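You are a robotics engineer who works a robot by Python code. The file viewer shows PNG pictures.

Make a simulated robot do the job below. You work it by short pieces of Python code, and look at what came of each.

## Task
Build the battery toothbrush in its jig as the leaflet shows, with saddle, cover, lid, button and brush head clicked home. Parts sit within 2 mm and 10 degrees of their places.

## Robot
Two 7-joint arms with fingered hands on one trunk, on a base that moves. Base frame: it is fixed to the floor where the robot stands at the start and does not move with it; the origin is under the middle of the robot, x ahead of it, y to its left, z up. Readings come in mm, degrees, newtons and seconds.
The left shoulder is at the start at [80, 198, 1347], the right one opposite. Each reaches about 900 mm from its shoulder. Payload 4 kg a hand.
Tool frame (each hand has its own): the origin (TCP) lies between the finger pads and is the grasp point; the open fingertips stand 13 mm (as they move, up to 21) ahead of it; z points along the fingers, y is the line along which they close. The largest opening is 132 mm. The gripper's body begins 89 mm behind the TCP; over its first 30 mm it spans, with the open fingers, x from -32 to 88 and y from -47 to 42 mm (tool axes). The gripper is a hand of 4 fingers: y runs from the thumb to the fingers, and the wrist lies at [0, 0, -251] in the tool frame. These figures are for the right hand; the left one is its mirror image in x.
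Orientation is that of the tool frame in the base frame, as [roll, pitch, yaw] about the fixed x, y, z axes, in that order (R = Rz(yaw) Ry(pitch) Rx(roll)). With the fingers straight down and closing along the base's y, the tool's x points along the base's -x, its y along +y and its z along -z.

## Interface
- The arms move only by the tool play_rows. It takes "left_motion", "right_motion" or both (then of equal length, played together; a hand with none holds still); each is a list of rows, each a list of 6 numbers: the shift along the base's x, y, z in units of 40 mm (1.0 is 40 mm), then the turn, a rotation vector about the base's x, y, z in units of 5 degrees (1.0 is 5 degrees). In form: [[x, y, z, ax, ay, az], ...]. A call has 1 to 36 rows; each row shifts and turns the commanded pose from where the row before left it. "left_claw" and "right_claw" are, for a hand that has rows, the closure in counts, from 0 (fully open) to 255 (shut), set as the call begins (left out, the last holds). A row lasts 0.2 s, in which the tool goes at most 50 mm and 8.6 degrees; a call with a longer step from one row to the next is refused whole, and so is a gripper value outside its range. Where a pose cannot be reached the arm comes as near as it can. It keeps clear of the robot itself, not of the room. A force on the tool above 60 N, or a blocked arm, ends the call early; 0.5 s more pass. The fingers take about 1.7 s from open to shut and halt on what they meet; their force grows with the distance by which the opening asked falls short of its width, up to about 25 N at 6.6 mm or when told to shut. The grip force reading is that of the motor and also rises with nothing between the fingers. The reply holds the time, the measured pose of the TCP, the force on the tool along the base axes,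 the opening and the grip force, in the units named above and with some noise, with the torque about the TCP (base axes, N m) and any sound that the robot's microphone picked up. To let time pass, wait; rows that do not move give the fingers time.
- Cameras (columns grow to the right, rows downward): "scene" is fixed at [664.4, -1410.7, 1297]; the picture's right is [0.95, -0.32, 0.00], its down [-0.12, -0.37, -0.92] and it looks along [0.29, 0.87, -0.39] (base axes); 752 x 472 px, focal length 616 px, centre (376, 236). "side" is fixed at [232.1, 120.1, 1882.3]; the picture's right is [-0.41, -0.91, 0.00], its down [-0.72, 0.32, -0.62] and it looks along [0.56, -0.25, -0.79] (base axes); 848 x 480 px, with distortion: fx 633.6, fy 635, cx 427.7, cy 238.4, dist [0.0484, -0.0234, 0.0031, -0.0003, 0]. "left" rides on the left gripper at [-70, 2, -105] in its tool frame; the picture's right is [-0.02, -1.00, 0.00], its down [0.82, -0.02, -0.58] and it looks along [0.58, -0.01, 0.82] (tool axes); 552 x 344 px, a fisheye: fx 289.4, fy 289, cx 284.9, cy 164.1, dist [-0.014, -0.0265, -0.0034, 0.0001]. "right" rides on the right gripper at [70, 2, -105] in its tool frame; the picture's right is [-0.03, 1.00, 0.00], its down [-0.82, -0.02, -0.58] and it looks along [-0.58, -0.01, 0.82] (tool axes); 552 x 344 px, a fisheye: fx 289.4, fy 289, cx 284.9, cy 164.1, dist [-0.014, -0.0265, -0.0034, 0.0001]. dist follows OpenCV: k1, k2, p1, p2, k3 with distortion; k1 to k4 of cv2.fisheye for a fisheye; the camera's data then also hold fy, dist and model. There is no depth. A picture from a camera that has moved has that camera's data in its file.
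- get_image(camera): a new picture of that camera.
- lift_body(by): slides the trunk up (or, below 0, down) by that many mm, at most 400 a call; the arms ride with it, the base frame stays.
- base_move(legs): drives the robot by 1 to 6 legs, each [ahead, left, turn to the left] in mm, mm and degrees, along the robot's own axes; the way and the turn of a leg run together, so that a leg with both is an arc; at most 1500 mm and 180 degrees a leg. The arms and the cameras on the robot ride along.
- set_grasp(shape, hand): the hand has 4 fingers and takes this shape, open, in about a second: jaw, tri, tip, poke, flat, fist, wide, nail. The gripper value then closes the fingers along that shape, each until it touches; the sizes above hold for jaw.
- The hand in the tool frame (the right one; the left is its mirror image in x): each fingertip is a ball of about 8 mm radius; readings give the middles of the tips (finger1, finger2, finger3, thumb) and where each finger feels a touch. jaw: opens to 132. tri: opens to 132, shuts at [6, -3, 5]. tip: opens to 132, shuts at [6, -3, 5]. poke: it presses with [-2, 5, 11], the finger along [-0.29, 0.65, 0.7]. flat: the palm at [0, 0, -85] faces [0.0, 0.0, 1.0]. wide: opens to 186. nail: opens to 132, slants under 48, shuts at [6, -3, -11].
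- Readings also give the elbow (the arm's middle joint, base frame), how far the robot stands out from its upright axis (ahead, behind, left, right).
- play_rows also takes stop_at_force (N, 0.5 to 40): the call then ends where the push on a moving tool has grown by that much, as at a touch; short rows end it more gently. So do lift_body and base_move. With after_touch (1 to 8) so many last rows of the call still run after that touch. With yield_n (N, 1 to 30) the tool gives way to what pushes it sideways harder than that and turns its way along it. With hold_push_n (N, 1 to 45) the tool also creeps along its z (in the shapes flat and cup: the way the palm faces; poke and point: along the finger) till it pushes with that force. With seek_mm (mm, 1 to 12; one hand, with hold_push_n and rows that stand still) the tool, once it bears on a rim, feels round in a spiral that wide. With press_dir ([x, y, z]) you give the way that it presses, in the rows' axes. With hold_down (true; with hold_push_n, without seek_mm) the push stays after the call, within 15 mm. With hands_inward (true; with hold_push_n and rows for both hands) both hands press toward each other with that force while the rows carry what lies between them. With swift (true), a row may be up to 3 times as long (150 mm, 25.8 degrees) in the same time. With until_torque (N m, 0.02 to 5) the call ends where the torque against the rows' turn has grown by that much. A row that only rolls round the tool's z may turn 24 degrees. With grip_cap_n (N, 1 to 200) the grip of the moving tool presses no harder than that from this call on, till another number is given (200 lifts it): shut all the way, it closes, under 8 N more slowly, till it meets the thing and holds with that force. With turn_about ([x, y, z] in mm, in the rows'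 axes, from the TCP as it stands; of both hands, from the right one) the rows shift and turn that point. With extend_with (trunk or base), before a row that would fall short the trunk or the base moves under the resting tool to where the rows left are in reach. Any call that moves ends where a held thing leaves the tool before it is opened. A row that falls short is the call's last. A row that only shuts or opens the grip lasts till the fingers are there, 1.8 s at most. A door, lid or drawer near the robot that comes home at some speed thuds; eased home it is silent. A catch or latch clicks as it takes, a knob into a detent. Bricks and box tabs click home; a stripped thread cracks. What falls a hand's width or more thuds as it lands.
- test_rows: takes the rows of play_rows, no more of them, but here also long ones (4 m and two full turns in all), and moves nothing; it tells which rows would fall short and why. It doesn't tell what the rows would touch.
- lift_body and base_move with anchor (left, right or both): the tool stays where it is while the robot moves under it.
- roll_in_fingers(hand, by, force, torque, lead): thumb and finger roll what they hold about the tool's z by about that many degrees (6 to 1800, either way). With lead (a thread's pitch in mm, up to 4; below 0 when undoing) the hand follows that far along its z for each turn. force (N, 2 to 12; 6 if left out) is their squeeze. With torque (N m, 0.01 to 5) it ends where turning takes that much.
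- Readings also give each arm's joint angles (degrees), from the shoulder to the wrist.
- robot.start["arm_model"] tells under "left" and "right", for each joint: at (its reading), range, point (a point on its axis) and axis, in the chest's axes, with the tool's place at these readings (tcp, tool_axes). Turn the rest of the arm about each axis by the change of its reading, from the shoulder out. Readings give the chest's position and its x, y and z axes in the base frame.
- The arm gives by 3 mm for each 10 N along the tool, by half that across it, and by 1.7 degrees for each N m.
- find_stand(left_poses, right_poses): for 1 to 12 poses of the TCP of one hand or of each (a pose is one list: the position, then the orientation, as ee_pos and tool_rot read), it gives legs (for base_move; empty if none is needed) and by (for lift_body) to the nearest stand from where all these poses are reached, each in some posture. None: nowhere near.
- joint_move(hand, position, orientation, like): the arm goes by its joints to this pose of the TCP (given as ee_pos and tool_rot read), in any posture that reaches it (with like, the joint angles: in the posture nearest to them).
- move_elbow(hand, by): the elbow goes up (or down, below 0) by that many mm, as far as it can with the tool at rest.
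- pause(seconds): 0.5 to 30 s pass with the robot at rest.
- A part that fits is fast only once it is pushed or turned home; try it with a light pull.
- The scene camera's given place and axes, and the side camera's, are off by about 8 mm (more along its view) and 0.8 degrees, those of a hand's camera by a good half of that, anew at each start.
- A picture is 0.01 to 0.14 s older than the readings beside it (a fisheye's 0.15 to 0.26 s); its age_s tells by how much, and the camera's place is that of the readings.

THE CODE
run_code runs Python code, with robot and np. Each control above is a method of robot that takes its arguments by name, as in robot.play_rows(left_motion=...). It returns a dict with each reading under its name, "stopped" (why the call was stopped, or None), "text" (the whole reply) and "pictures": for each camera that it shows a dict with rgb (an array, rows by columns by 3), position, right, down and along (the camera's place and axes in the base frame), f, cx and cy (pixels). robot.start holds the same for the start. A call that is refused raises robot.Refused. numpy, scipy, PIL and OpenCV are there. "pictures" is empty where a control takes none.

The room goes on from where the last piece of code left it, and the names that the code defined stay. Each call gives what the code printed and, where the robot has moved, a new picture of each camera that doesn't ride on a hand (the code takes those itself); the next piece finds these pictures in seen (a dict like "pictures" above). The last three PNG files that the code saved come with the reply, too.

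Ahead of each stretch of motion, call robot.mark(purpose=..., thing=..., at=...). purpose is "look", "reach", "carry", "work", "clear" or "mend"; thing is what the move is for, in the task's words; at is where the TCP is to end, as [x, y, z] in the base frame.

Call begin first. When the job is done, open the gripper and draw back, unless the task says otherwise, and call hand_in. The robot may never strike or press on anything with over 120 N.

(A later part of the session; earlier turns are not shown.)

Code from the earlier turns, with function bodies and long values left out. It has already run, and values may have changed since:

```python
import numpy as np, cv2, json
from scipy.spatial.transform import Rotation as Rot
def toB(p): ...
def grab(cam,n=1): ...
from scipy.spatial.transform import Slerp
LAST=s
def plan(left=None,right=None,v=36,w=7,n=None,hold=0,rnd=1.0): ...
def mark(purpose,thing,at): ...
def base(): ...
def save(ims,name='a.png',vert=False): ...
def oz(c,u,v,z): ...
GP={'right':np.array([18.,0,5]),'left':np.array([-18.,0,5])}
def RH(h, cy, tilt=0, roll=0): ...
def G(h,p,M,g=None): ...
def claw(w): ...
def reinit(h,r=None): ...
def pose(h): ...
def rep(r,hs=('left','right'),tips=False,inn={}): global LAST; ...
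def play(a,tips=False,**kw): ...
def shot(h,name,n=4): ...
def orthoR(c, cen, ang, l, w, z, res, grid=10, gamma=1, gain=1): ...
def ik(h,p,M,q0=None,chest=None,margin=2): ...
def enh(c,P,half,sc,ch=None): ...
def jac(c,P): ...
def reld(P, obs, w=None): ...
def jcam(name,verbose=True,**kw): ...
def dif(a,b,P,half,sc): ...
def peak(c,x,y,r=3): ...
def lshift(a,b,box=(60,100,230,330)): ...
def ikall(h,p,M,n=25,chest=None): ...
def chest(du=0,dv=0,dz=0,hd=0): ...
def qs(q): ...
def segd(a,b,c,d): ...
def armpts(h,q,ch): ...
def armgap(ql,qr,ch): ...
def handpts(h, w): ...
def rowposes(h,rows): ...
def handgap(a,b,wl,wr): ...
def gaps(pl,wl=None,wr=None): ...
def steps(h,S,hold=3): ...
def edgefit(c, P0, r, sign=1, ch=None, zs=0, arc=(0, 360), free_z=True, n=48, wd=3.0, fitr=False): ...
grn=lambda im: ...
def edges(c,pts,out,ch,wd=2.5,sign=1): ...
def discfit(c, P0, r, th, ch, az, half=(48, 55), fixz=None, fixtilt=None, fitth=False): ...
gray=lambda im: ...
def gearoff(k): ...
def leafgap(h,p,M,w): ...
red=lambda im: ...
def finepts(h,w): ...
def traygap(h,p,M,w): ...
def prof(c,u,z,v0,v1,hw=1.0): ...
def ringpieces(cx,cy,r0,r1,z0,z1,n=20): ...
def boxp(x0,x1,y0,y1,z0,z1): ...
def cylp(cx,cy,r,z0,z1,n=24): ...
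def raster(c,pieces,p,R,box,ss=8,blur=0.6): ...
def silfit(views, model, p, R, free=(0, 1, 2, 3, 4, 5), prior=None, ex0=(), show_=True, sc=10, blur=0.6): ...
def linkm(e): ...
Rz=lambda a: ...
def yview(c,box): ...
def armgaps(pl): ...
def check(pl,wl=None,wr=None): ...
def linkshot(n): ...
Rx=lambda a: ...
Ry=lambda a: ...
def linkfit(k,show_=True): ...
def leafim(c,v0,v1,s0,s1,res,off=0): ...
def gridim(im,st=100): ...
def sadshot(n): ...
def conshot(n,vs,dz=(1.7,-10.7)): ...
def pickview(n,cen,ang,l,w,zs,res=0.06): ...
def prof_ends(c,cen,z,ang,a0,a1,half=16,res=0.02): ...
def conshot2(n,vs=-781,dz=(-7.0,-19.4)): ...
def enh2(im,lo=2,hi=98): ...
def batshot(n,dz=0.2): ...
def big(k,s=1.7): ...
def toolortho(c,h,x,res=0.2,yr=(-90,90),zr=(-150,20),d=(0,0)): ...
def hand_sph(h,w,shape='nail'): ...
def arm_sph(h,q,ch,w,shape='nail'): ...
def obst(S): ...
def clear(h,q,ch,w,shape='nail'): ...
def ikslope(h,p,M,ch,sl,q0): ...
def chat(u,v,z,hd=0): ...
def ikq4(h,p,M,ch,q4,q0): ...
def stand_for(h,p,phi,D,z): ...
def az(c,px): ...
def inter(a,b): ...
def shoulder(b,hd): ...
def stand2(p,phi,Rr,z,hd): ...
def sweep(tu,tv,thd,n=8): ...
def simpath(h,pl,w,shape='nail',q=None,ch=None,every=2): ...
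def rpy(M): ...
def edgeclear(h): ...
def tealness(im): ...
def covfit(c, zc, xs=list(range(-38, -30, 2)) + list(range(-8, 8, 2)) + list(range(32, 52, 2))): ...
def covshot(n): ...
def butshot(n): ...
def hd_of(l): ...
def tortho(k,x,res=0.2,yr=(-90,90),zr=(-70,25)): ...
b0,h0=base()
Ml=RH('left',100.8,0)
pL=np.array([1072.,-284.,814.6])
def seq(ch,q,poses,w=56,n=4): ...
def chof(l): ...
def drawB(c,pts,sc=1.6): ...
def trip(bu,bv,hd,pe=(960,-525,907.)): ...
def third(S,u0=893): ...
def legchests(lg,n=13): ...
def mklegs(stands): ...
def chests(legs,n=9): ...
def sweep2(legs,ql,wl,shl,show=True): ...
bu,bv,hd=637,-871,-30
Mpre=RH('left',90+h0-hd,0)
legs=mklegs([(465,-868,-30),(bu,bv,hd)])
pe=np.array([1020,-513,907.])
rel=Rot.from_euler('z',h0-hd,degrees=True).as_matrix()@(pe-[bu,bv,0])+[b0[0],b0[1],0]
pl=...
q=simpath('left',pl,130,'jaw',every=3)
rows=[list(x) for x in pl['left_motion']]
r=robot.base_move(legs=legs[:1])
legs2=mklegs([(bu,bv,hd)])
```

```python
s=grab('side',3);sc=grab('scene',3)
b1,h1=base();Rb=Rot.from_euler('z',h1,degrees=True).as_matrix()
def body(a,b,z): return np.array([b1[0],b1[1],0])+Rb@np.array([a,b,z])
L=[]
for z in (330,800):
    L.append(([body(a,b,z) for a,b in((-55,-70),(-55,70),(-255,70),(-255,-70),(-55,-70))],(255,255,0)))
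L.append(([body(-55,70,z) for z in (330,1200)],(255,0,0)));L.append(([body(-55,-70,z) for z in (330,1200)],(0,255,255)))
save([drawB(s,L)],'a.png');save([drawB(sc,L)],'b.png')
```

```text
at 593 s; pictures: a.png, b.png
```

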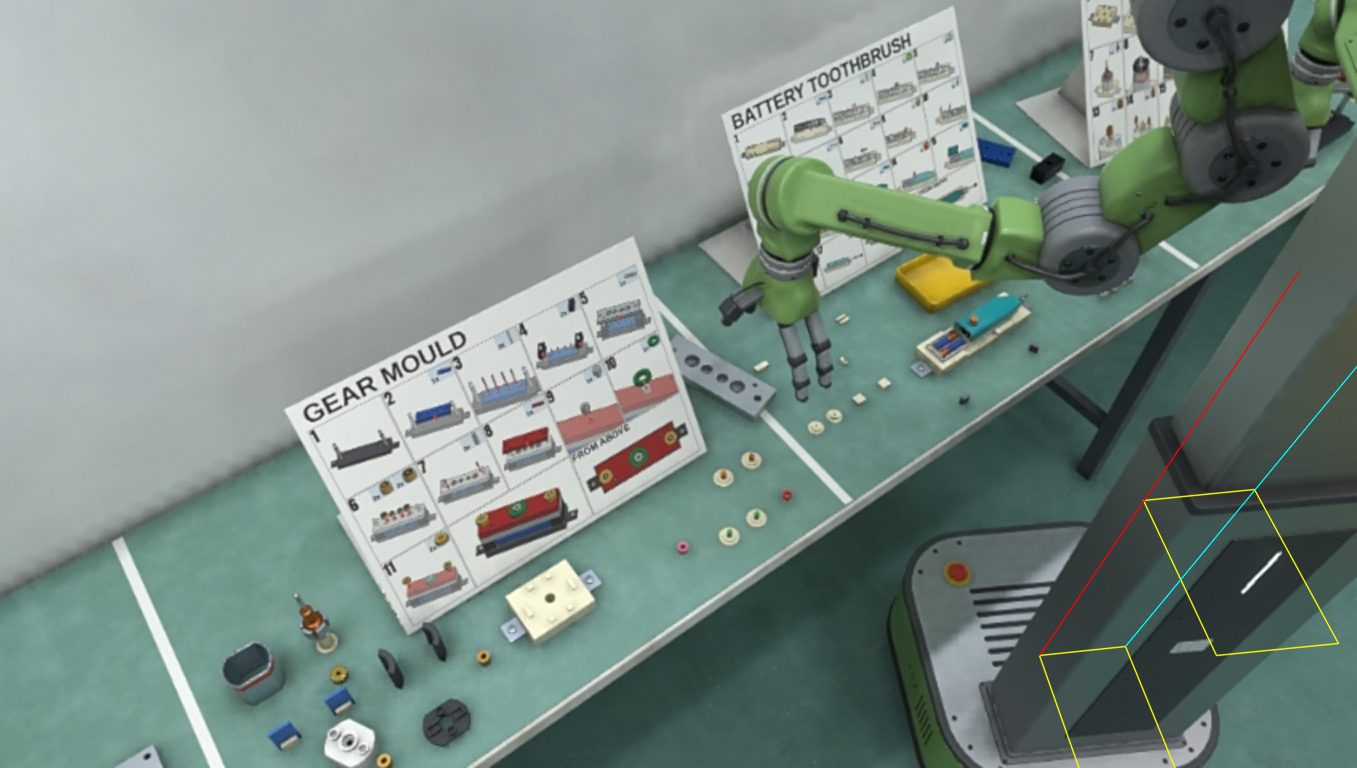

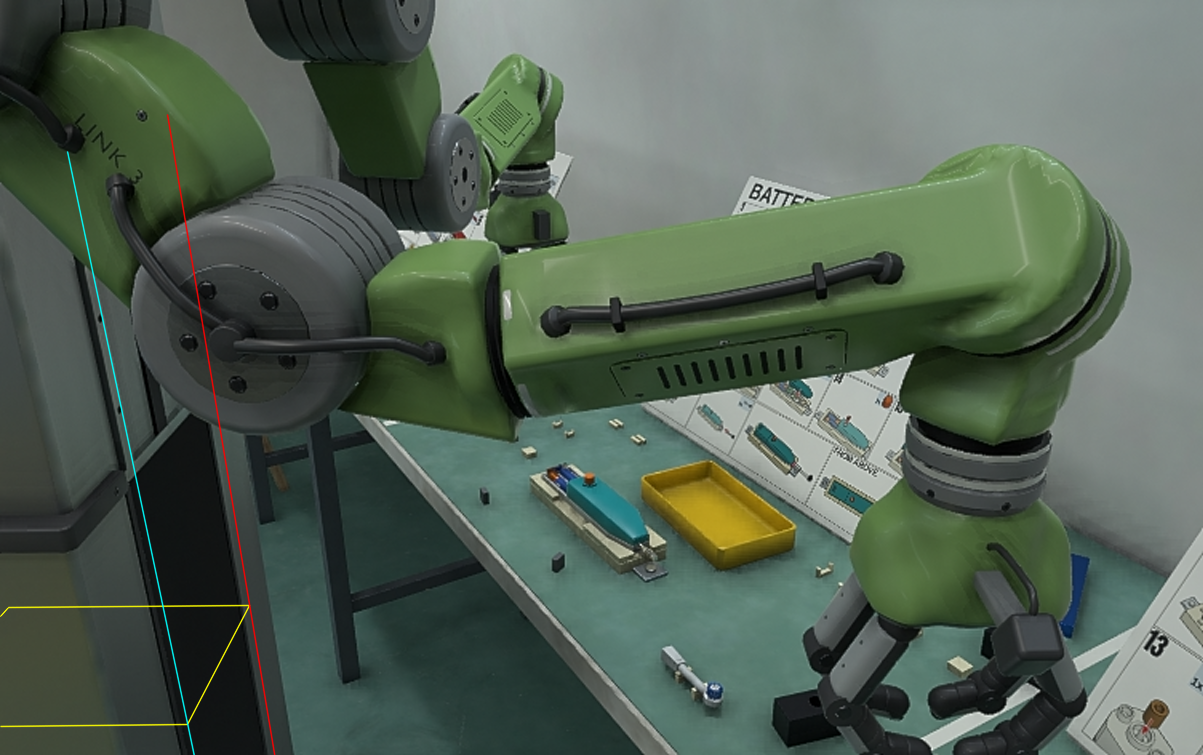

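```python
legs2=mklegs([(632,-869,-30)])
r=robot.base_move(legs=legs2);rep(r,[])
r=robot.pause(seconds=0.5)
for h in('left','right'): reinit(h,r)
rep(r);print(base())
c=shot('left','L172',6);save([big('L172',2)],'a.png')
p,M=pose('left')
pl=plan(left=[(np.array([1060,-470,900.]),RH('left',92,0)),(np.array([1066,-380,892.]),RH('left',97,0)),(np.array([1066,-285,865.]),Ml)],v=30,hold=3)
check(pl,wl=60);q=simpath('left',pl,60,'jaw',every=1)
q,e=ik('left',pL,Ml,q);print(qs(q),e,clear('left',q,chest(),56,'jaw'))
pl2=plan(left=[(np.array([1060,-470,900.]),RH('left',92,0)),(np.array([1066,-380,892.]),RH('left',97,0)),(np.array([1066,-285,865.]),Ml),(pL,Ml)],v=30)
print(robot.test_rows(**pl2)['text'][:300])
```

```text
t 595.2 stopped None ['stops so far: 1']
t 595.7 stopped None ['stops so far: 1']
  left G [1014.86 -513.54  907.44] ypr [-90.1   0.1   0.1] inn None F [ 0.  -0.2 -0.1] T [ 0.01 -0.   -0.02] w 131.0 g 0.0 q [ 76 -31  51  81 136 126 -91] touch None
  right G [  852.44 -1284.56   936.23] ypr [-119.7    0.1    0.1] inn None F [-0.1 -0.4  0. ] T [ 0.01 -0.01  0.  ] w 9.4 g 0.1 q [  6 -36  64  73 136 126 -51] touch None
(array([ 631.65, -870.35, 1426.1 ]), np.float64(-29.96928704371085))
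14 rows; every row is in reach
 hands 673 arms (313, '  89   29   18   36  149   99  -79', '   6  -35   64   73  135  127  -51')
  left tray 281.6 leaf 37
0 [1020. -509.  907.]   76  -29   51   80  136  126  -90 0.0 {'arm_gm': 110, 'arm_tb': 107, 'arm_wall': 74, 'h_gm': 54, 'h_gus': 117, 'h_wall': 59, 'zmin': 1064}
1 [1035. -494.  904.]   76  -25   49   76  136  125  -89 0.0 {'arm_gm': 102, 'arm_tb': 108, 'arm_wall': 59, 'h_gm': 58, 'h_gus': 110, 'h_wall': 44, 'zmin': 1063}
2 [1052. -473.  901.]   76  -18   47   71  137  124  -88 0.0 {'arm_gm': 94, 'arm_tb': 105, 'arm_wall': 42, 'h_gm': 67, 'h_gus': 101, 'h_wall': 27, 'zmin': 1062}
3 [1060. -449.  898.]   78  -13   45   66  138  122  -87 0.0 {'arm_gm': 85, 'arm_tb': 110, 'arm_wall': 34, 'h_gm': 59, 'h_gus': 89, 'h_wall': 18, 'zmin': 1063}
4 [1063. -421.  896.]   80   -7   42   62  139  120  -87 0.0 {'arm_gm': 76, 'arm_tb': 118, 'arm_wall': 31, 'h_gm': 51, 'h_gus': 76, 'h_wall': 14, 'zmin': 1065}
5 [1065. -393.  893.]   82   -1   39   58  140  118  -86 0.0 {'arm_gm': 64, 'arm_tb': 118, 'arm_wall': 29, 'h_gm': 51, 'h_gus': 64, 'h_wall': 12, 'zmin': 1067}
6 [1066. -366.  887.]   84    5   36   53  142  115  -85 0.0 {'arm_gm': 52, 'arm_tb': 122, 'arm_wall': 28, 'h_gm': 55, 'h_gus': 40, 'h_wall': 11, 'zmin': 1070}
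7 [1066. -339.  880.]   86   12   31   48  144  111  -83 0.0 {'arm_gm': 42, 'arm_tb': 129, 'arm_wall': 28, 'h_gm': 53, 'h_gus': 19, 'h_wall': 11, 'zmin': 1073}
8 [1066. -312.  873.]   88   20   25   42  147  106  -82 0.0 {'arm_gm': 36, 'arm_tb': 140, 'arm_wall': 28, 'h_gm': 52, 'h_gus': 14, 'h_wall': 11, 'zmin': 1076}
9 [1066. -292.  867.]   89   26   20   37  149  101  -80 0.0 {'arm_gm': 35, 'arm_tb': 152, 'arm_wall': 28, 'h_gm': 51, 'h_gus': 18, 'h_wall': 10, 'zmin': 1070}
10 [1066. -285.  865.]   89   29   18   36  149   99  -79 0.0 {'arm_gm': 36, 'arm_tb': 156, 'arm_wall': 28, 'h_gm': 51, 'h_gus': 17, 'h_wall': 10, 'zmin': 1068}
11 [1066. -285.  865.]   89   29   18   36  149   99  -79 0.0 {'arm_gm': 36, 'arm_tb': 156, 'arm_wall': 28, 'h_gm': 51, 'h_gus': 17, 'h_wall': 10, 'zmin': 1068}
12 [1066. -285.  865.]   89   29   18   36  149   99  -79 0.0 {'arm_gm': 36, 'arm_tb': 156, 'arm_wall': 28, 'h_gm': 51, 'h_gus': 17, 'h_wall': 10, 'zmin': 1068}
13 [1066. -285.  865.]   89   29   18   36  149   99  -79 0.0 {'arm_gm': 36, 'arm_tb': 156, 'arm_wall': 28, 'h_gm': 51, 'h_gus': 17, 'h_wall': 10, 'zmin': 1068}
  89   43    1   25  157   82  -72 0.0006305859521591832 {'arm_gm': 20, 'arm_tb': 157, 'arm_wall': 22, 'h_gm': 54, 'h_gus': 16, 'h_wall': 5, 'zmin': 1018}
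every row is in reach
left fingertips at the last pose, as now bent (base frame): [[1031.0, -67.0, 808.0], [1045.0, -100.0, 810.0], [1182.0, -43.0, 810.0], [1168.0, -10.0, 810.0]]
at 596 s; pictures: scene, side, a.png
```

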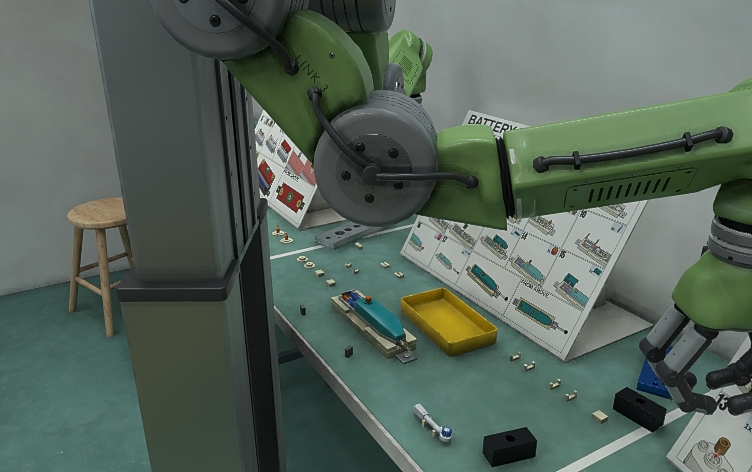

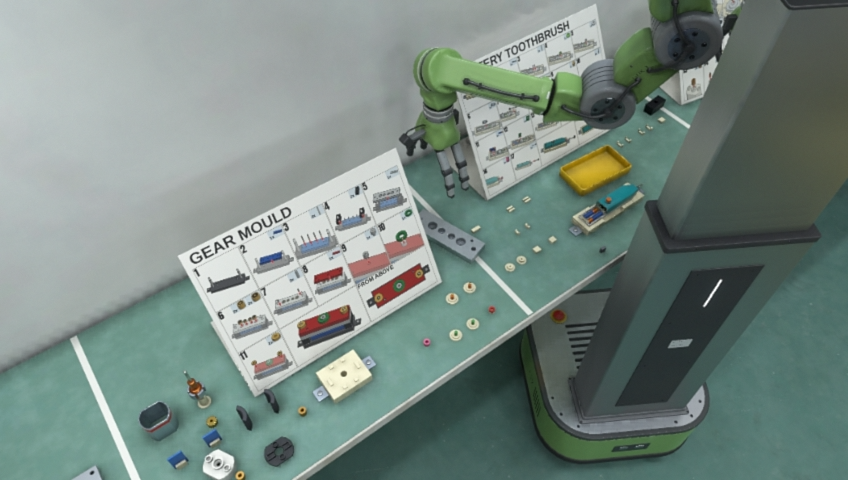

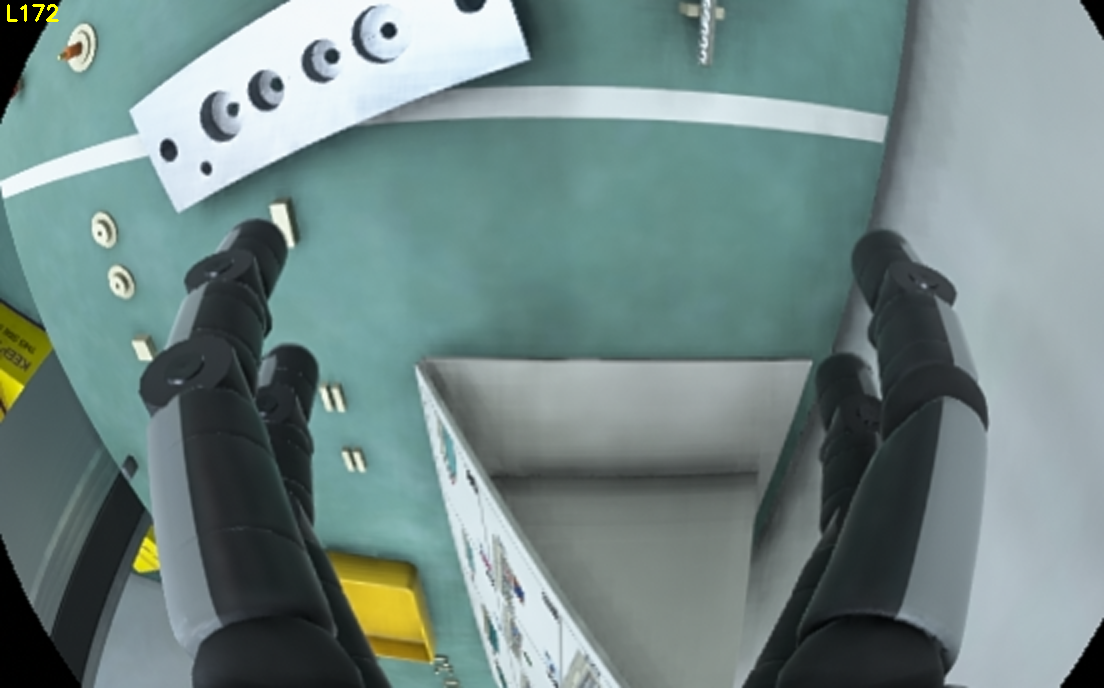

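```python
print([oz(c,x/2,y/2,800).round(1) for x,y in ((905,30),(897,80),(886,140),(873,200))])
r=play(pl,left_claw=claw(58),tips=True)
c=shot('left','L173',8);save([big('L173',2)],'a.png')
save([orthoR(c,(0,0),0,(985,1150),(-345,-235),z,0.17,grid=10,gamma=0.8) for z in (800,816)],'b.png')
print(clear('left',np.array(LAST['left_joint angles']),chest(),58,'jaw'),base())
```

```text
[array([1146.9, -442.3,  800. ]), array([1146.3, -464.5,  800. ]), array([1146.1, -491.2,  800. ]), array([1146.2, -519. ,  800. ])]
t 598.5 stopped None ['stops so far: 1']
  left G [1065.21 -285.55  864.44] ypr [-79.3   0.1  -0.1] inn [-1.1, -0.8, -0.8] F [ 0.2 -0.3  0. ] T [-0.02  0.02  0.02] w 58.0 g 0.0 q [ 90  28  19  35 150  99 -80] touch None
   tips [[-17.6, 37.3, 4.7], [17.7, 35.7, 4.8], [18.5, -37.8, 5.1], [-18.1, -37.0, 4.8]]
{'arm_gm': 36, 'arm_tb': 158, 'arm_wall': 31, 'h_gm': 48, 'h_gus': 16, 'h_wall': 13, 'zmin': 1069} (array([ 631.86, -869.37, 1427.4 ]), np.float64(-29.96383664862752))
at 599 s; pictures: scene, side, a.png, b.png
```

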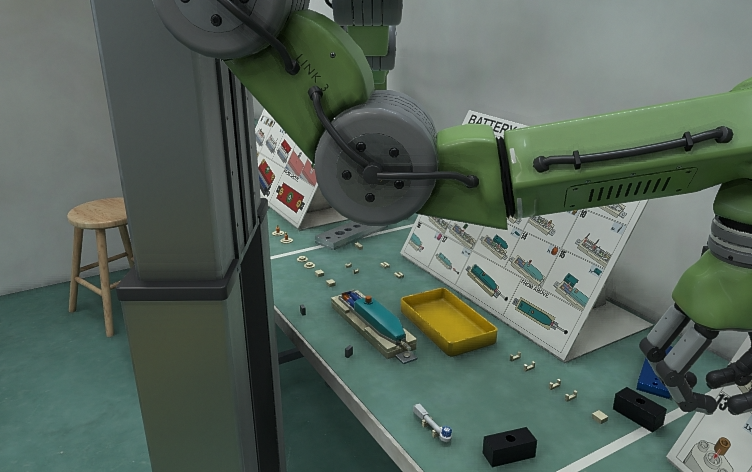

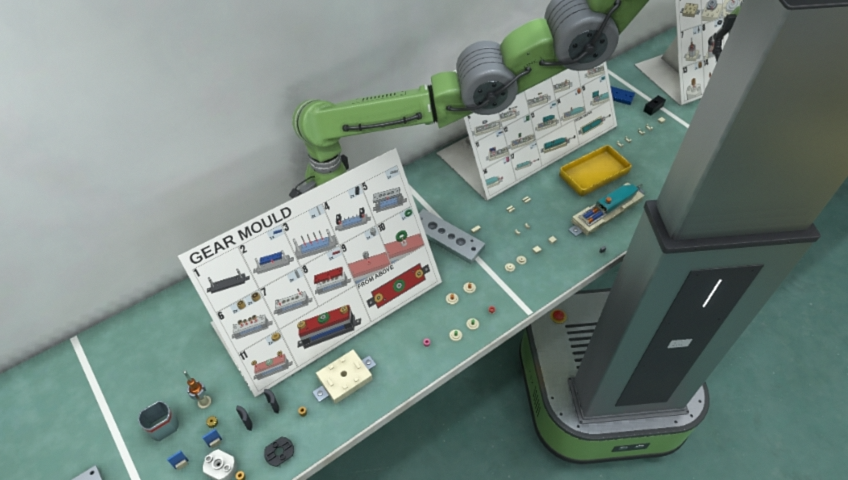

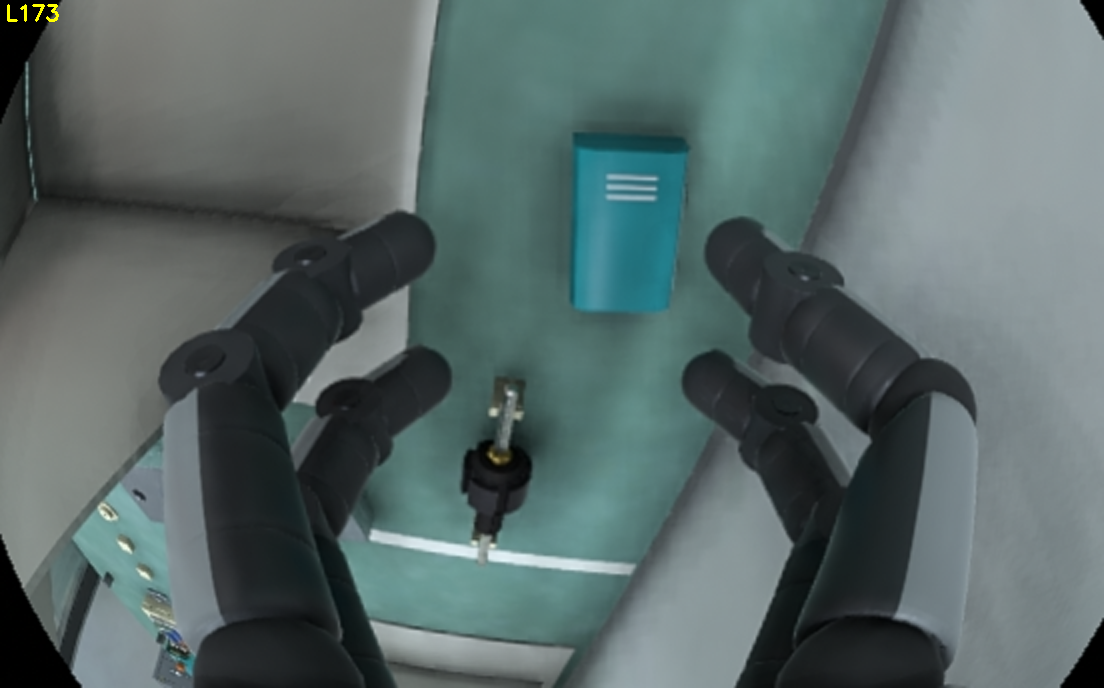

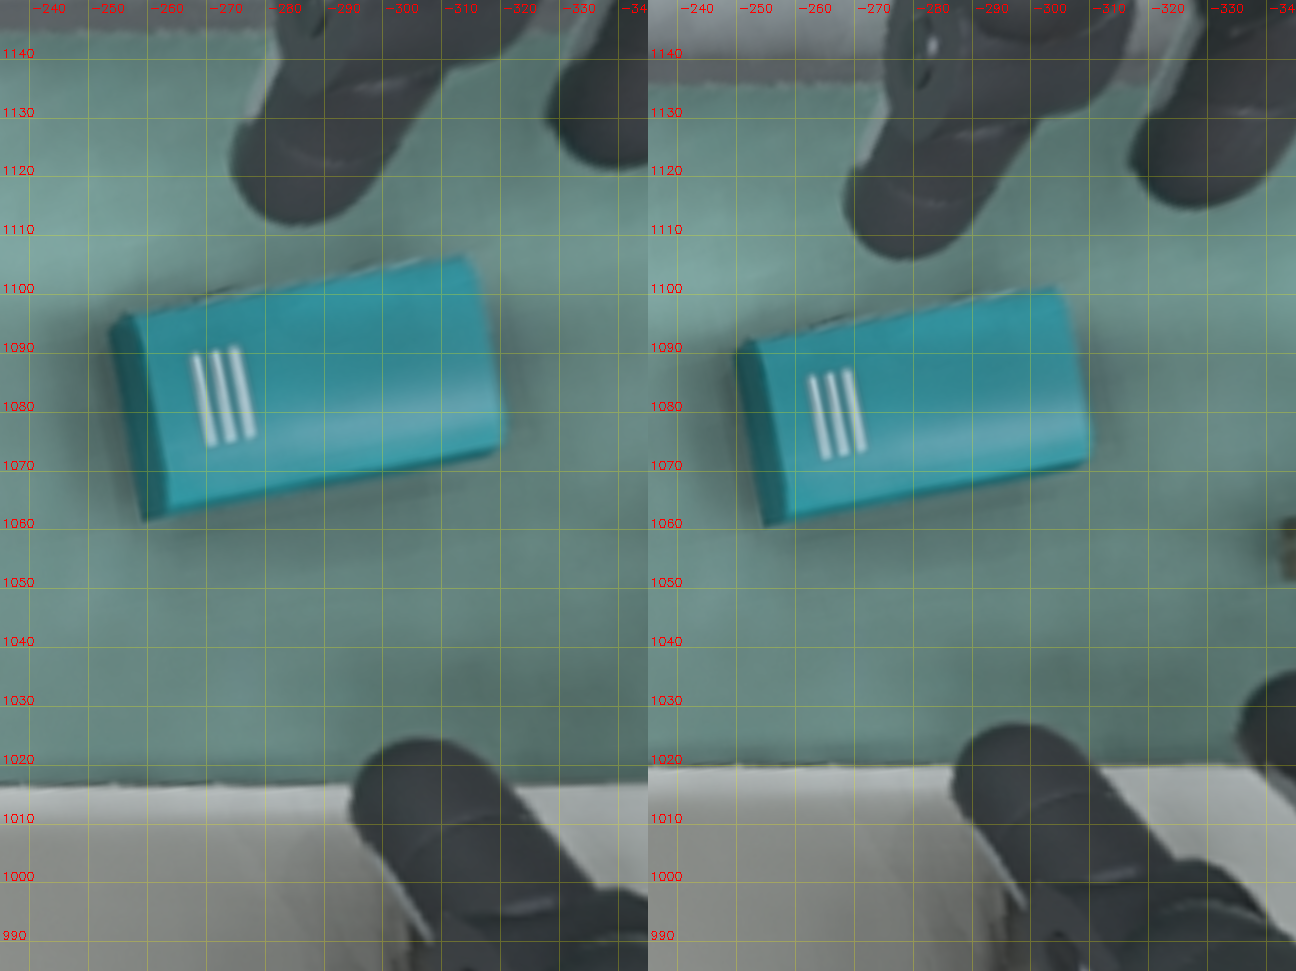

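```python
pT=np.array([1073.6,-283.9,815.6])
pl=plan(left=[(pT+[0,0,26],Ml),(pT+[0,0,12],Ml)],n=4,hold=0)
r=play(pl,stop_at_force=3)
if not r['stopped']:
    c=shot('left','L174',6);print(clear('left',np.array(LAST['left_joint angles']),chest(),58,'jaw'),base())
    save([big('L174',2)],'a.png')
    save([orthoR(c,(1082.4,-282.2),100.8,(-45,45),(-45,55),z,0.15,grid=10,gamma=0.8) for z in (800,c['tool'][0][2]-5)],'b.png')
```

```text
t 601.2 stopped None ['stops so far: 1']
  left G [1073.53 -283.27  827.9 ] ypr [-79.3   0.   -0.1] inn [-0.2, 1.4, 0.7] F [-0.2 -0.1 -0.1] T [ 0.   -0.03  0.02] w 58.0 g 0.0 q [ 89  39   7  27 155  87 -74] touch None
{'arm_gm': 25, 'arm_tb': 157, 'arm_wall': 21, 'h_gm': 53, 'h_gus': 19, 'h_wall': 4, 'zmin': 1032} (array([ 632.02, -869.1 , 1427.4 ]), np.float64(-29.96928704371085))
at 601 s; pictures: scene, side, a.png, b.png
```

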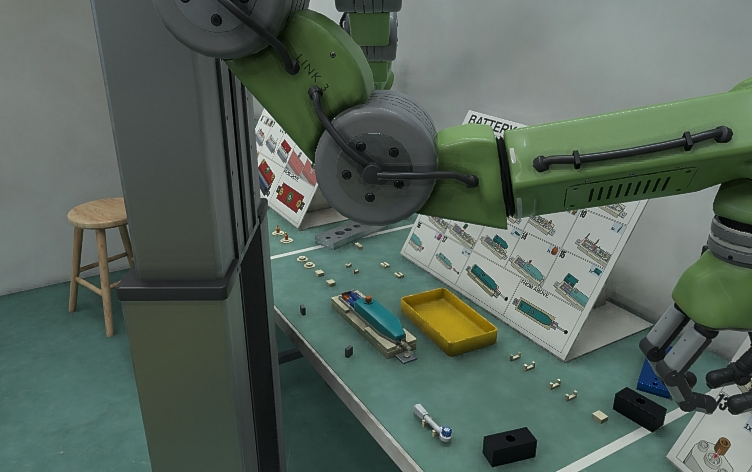

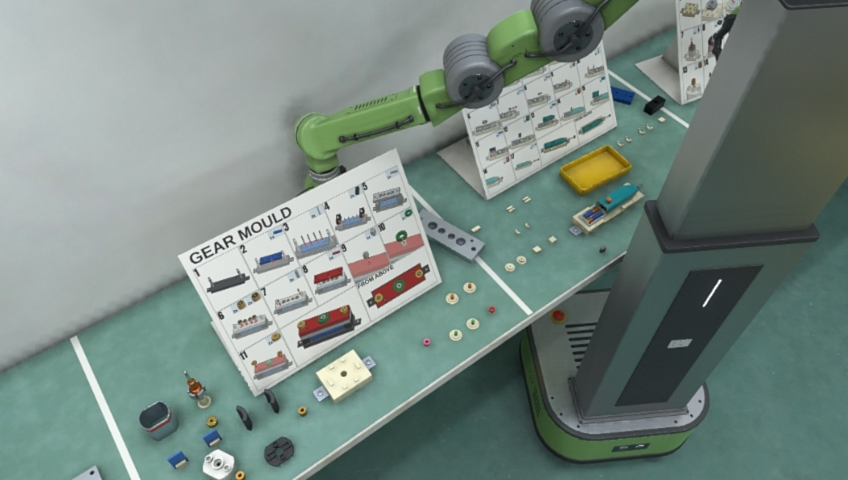

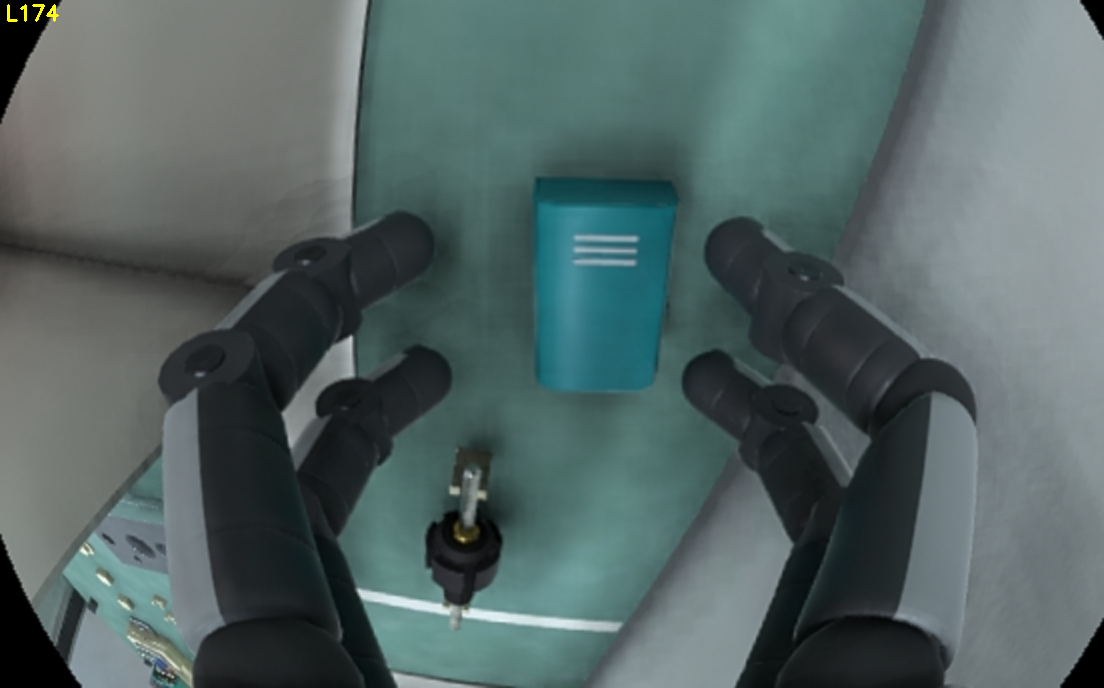

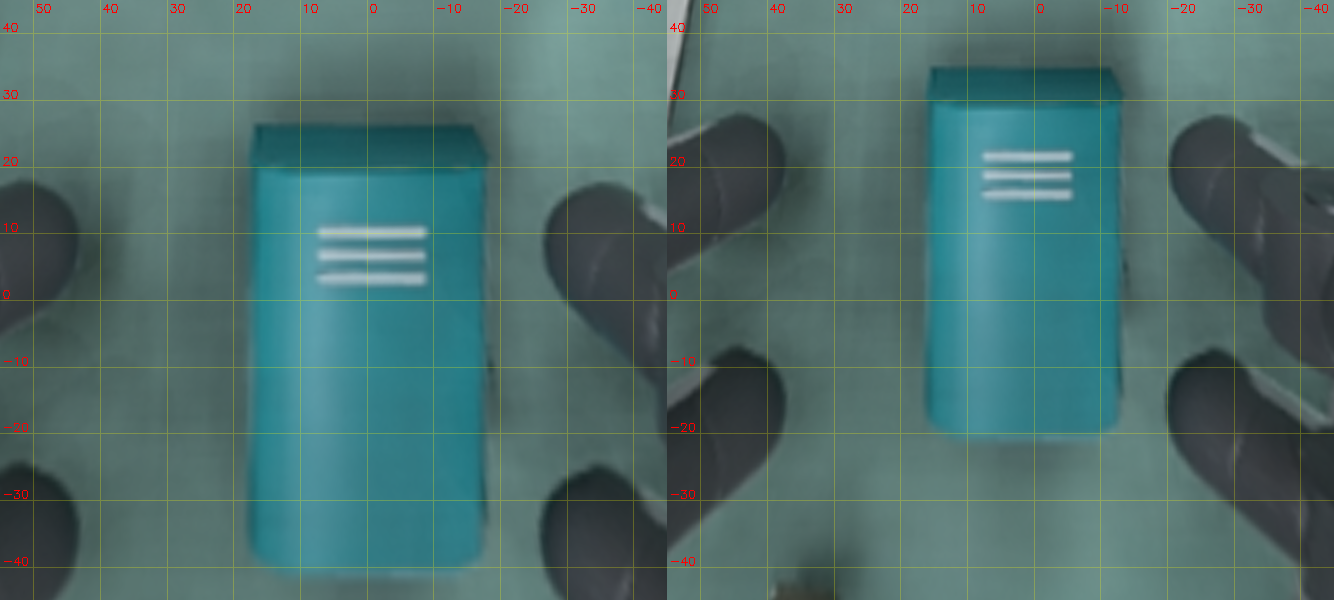

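```python
r=play(steps('left',[[0.2,-1.0,-4.5],[0,0,-4.5],[0,0,-2.2],[0,0,-1.2]],hold=1),stop_at_force=2.5,tips=True)
print(clear('left',np.array(LAST['left_joint angles']),chest(),58,'jaw'),base())
c=shot('left','L175',6)
save([orthoR(c,(1082.4,-282.2),100.8,(-45,45),(-45,55),z,0.15,grid=10,gamma=0.8) for z in (800,c['tool'][0][2]-5)],'b.png')
```

```text
t 602.4 stopped None ['stops so far: 1']
  left G [1073.64 -284.39  815.75] ypr [-79.3   0.   -0.1] inn [-0.3, -0.4, 0.8] F [-0.3  0.5  0. ] T [ 0.03 -0.03 -0.03] w 58.0 g 0.1 q [ 89  43   2  24 157  82 -72] touch None
   tips [[-17.6, 37.3, 4.7], [18.1, 36.7, 5.8], [18.5, -37.8, 5.1], [-18.1, -37.0, 4.8]]
{'arm_gm': 22, 'arm_tb': 158, 'arm_wall': 21, 'h_gm': 55, 'h_gus': 17, 'h_wall': 3, 'zmin': 1020} (array([ 632.02, -869.1 , 1427.4 ]), np.float64(-29.96928704371085))
at 602 s; pictures: scene, side, b.png
```

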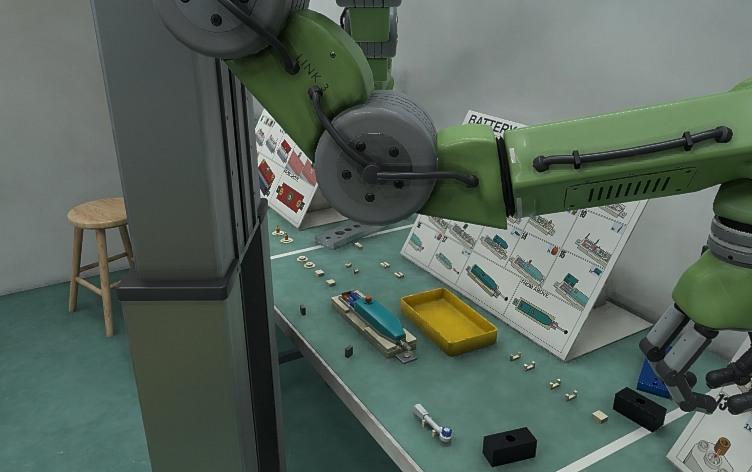

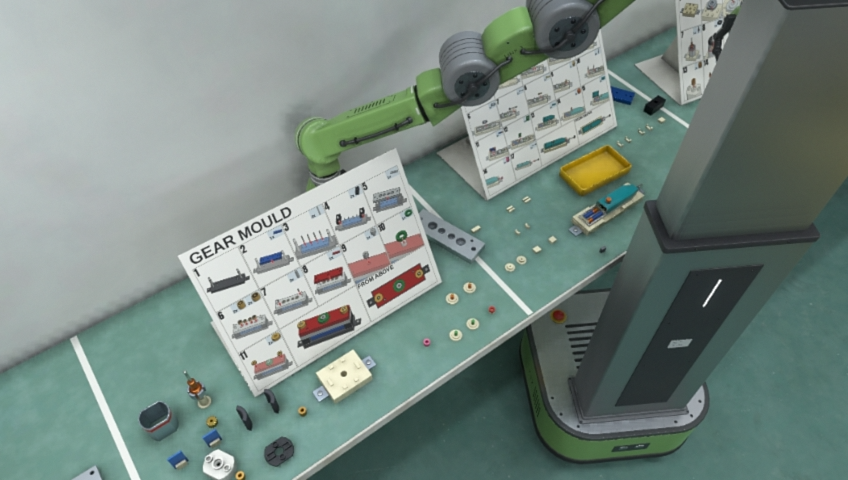

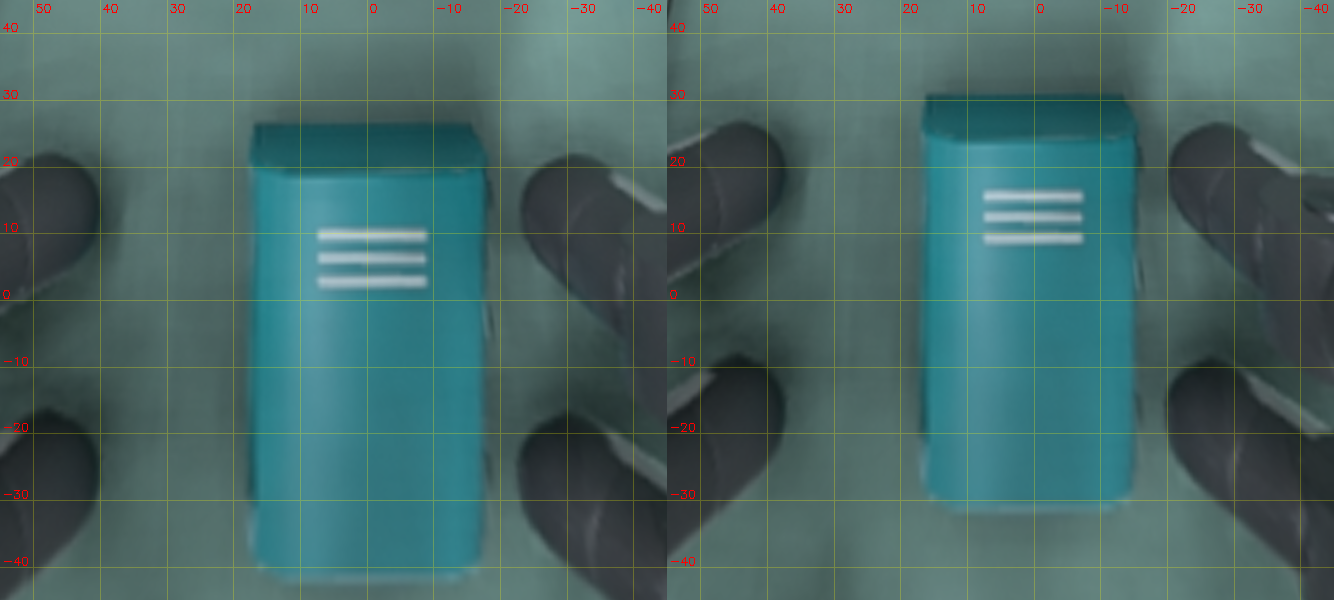

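```python
r=play(steps('left',[[0,0,-0.6],[0.9,0.2,0],[1,0.2,0],[1,0.2,0]],hold=3),left_claw=255,grip_cap_n=12,tips=True)
c=shot('left','L176',8);p,M=c['tool']
save([big('L176',2)],'a.png')
save([orthoR(c,p[:2],100.7,(-45,45),(-35,35),z,0.12,grid=10,gamma=0.8) for z in (800,816)],'b.png')
o,a=covfit(c,2.0,xs=list(range(-10,10,2)));print(o.round(2),a)
```

```text
t 604.6 stopped None ['stops so far: 1']
  left G [1076.7  -284.07  815.18] ypr [-79.3   0.   -0.1] inn [0.7, -1.1, 0.1] F [-0.1 -0.2  0.3] T [0.02 0.01 0.  ] w 28.7 g 12.1 q [ 89  45   0  23 157  80 -71] touch [[-19.4, 17.0, 4.7], [17.4, 15.7, 4.7], [18.4, -16.5, 4.2], [-17.8, -16.7, 4.8]]
   tips [[-19.0, 22.0, 4.8], [18.2, 22.0, 4.7], [18.3, -22.2, 4.2], [-17.7, -21.1, 5.3]]
[[-10.    0.5  31.4]
 [ -8.    0.4  31.4]
 [ -6.    0.4  31.4]
 [ -4.    0.2  31. ]
 [ -2.    0.1  31. ]
 [  0.    0.1  31.2]
 [  2.    0.1  31.4]
 [  4.    0.2  31.4]
 [  6.    0.3  31.6]
 [  8.    0.   31.2]] [-0.02  0.21]
at 605 s; pictures: scene, side, a.png, b.png
```

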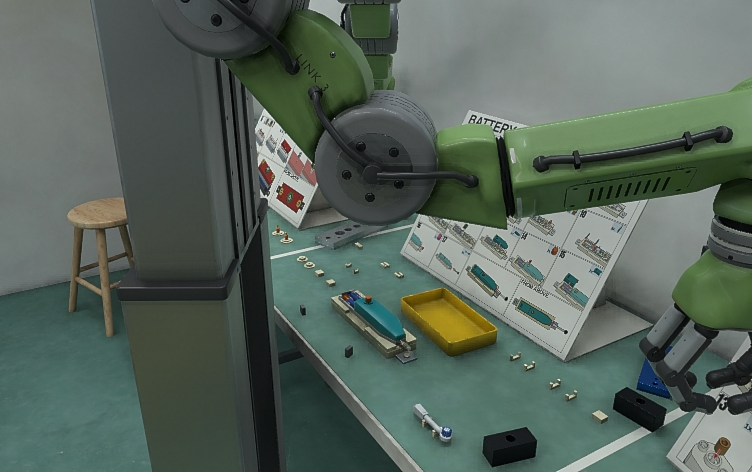

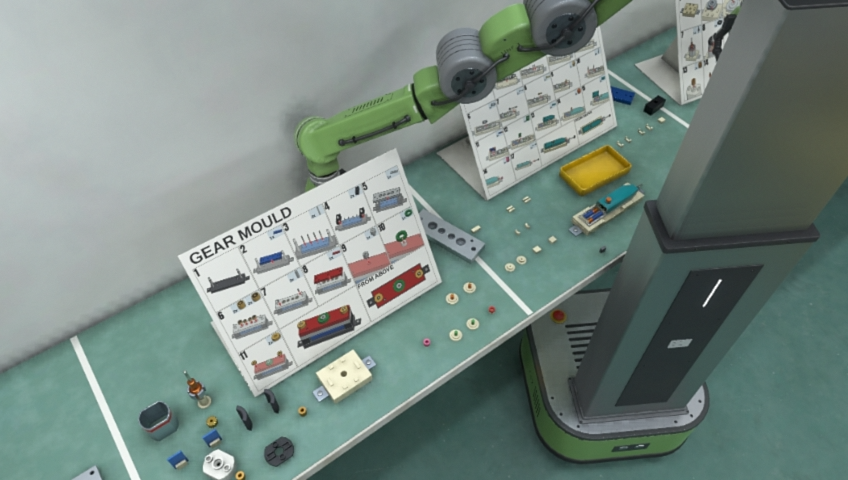

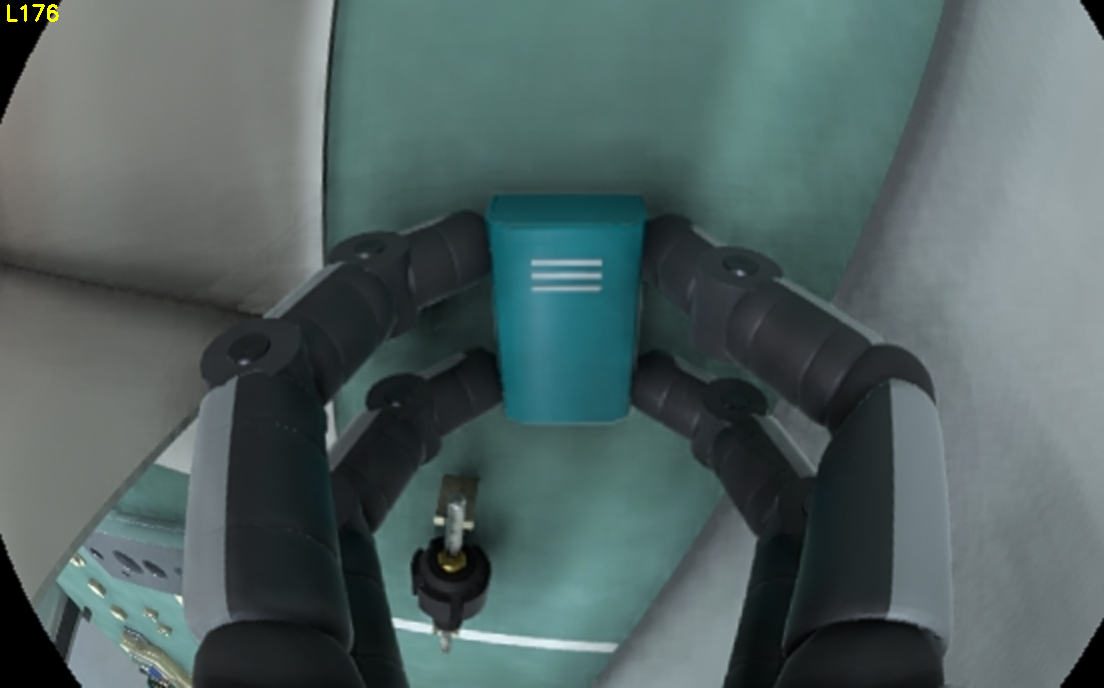

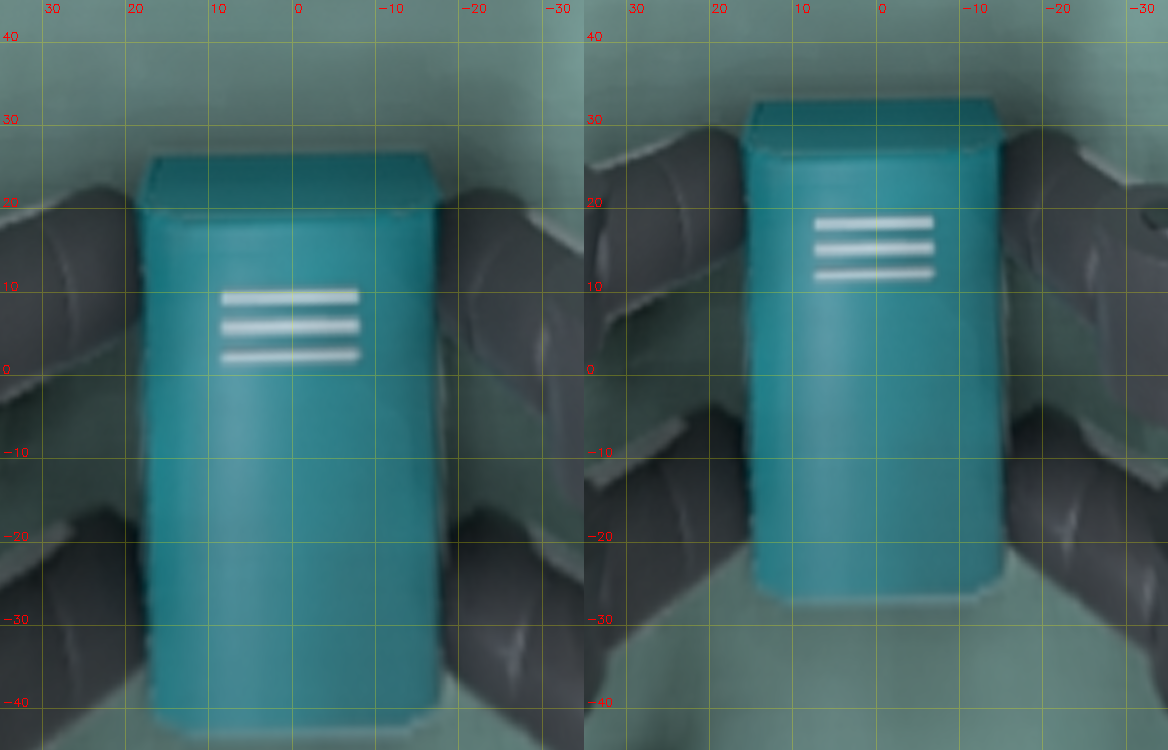

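```python
LH=np.array([0.2,0.1,15.2])   # lid's bottom centre in the tool frame
b0,h0=base()
def chat2(u,v,z,hd):
    return chest(u-b0[0],v-b0[1],z-b0[2],hd-h0)
def track(h,ch,q,poses,n=4):
    pp=None;Q=[];E=0
    for p,M in poses:
        if pp is None: q,e=ik(h,p,M,q,ch);E=max(E,e);Q.append(q)
        else:
            for t in np.linspace(0,1,n+1)[1:]:
                q,e=ik(h,pp[0]+(p-pp[0])*t,Slerp([0,1],Rot.from_matrix([pp[1],M]))(t).as_matrix(),q,ch);E=max(E,e);Q.append(q)
        pp=(p,M)
    return np.array(Q),E
JB=np.array([-18,0,5.])
for st in ((371,-773,1277,0),(371,-773,1428,0),(330,-773,1277,0),(330,-773,1428,0),(300,-700,1277,0),(330,-740,1350,0)):
    ch=chat2(*st);print(st)
    Q,E=track('left',ch,np.array([-40,-14,36,72,141,116,6.]),[G('left',(765,-755,822),RH('left',90,0),LH),G('left',(750,-520,880),RH('left',120,0),JB),G('left',(730,-283,850),RH('left',160,30),JB),G('left',(730,-283,809),RH('left',160,78),JB)],n=6)
    print('  lid',qs(Q[0]),' q2min',Q[:,1].min().round(),' ring pick',qs(Q[-1]),round(E,1),armpts('left',Q[-1],ch)[[4,5]].round().tolist())
    Q2,E=track('left',ch,Q[-1],[G('left',(730,-283,809),RH('left',160,78),JB),G('left',(740,-400,880),RH('left',140,40),JB),G('left',(765,-920,821),RH('left',90,-12),JB)],n=6)
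    print('  ring place',qs(Q2[-1]),round(E,1),' q2min',Q2[:,1].min().round())
    Q3,E=track('right',ch,np.array([6,-35,64,73,135,127,-51.]),[G('right',(710,-1040,812),RH('right',270,0),(0,0,5)),G('right',(765,-940,821),RH('right',270,0),(0,0,5))])
    print('  head',qs(Q3[0]),qs(Q3[-1]),round(E,1))
```

```text
(371, -773, 1277, 0)
  lid  -30  -26   67   68  126  140  -24  q2min -44.0  ring pick   80   28  -24   93  162  162  -76 121.7 [[491.0, -346.0, 941.0], [528.0, -143.0, 967.0]]
  ring place  -53   28   15   61  111  149  -11 121.7  q2min -23.0
  head   16  -50   72   83  132  132  -64   -5  -38   70   75  129  137  -47 0.0
(371, -773, 1428, 0)
  lid  -30  -12   34   69  144  110   -6  q2min -28.0  ring pick   89   25  -12   57  162  162 -103 149.5 [[454.0, -350.0, 1052.0], [458.0, -155.0, 981.0]]
  ring place  -53   48  -16   41  142  100   24 149.5  q2min -10.0
  head   16  -36   49   71  149  101  -47   -5  -27   47   66  147  104  -28 0.0
(330, -773, 1277, 0)
  lid  -27  -16   63   62  127  139  -26  q2min -33.0  ring pick   74   25  -12   87  162  162  -71 135.9 [[475.0, -334.0, 951.0], [530.0, -137.0, 987.0]]
  ring place  -50   47  -14   69  115  144  -10 135.9  q2min 2.0
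  head   14  -41   72   74  131  133  -62   -4  -28   68   67  129  136  -47 0.0
(330, -773, 1428, 0)
  lid  -27   -4   31   62  145  109   -8  q2min -20.0  ring pick   83   26  -12   59  162  162  -98 174.8 [[436.0, -339.0, 1061.0], [459.0, -142.0, 1001.0]]
  ring place  -49   57  -12   19  147   85   28 174.8  q2min -3.0
  head   14  -28   47   65  148  102  -45   -4  -18   44   59  148  104  -28 0.0
(300, -700, 1277, 0)
  lid  -33    2   51   54  129  136  -17  q2min -26.0  ring pick   67   17  -12  104  162  162  -60 152.4 [[457.0, -313.0, 947.0], [534.0, -132.0, 1012.0]]
  ring place  -52   71  -12   19  140  104   20 152.4  q2min 5.0
  head   24  -29   70   63  132  131  -72    7  -21   67   60  130  134  -56 0.0
(330, -740, 1350, 0)
  lid  -31   -6   43   64  136  125  -13  q2min -27.0  ring pick   78   24  -12   73  162  162  -87 147.0 [[456.0, -315.0, 992.0], [500.0, -113.0, 972.0]]
  ring place  -52   59  -16   36  139  107   19 147.0  q2min -3.0
  head   19  -33   59   70  140  118  -59    1  -24   56   66  139  120  -42 0.0
at 605 s; pictures: none, as the robot has not moved
```

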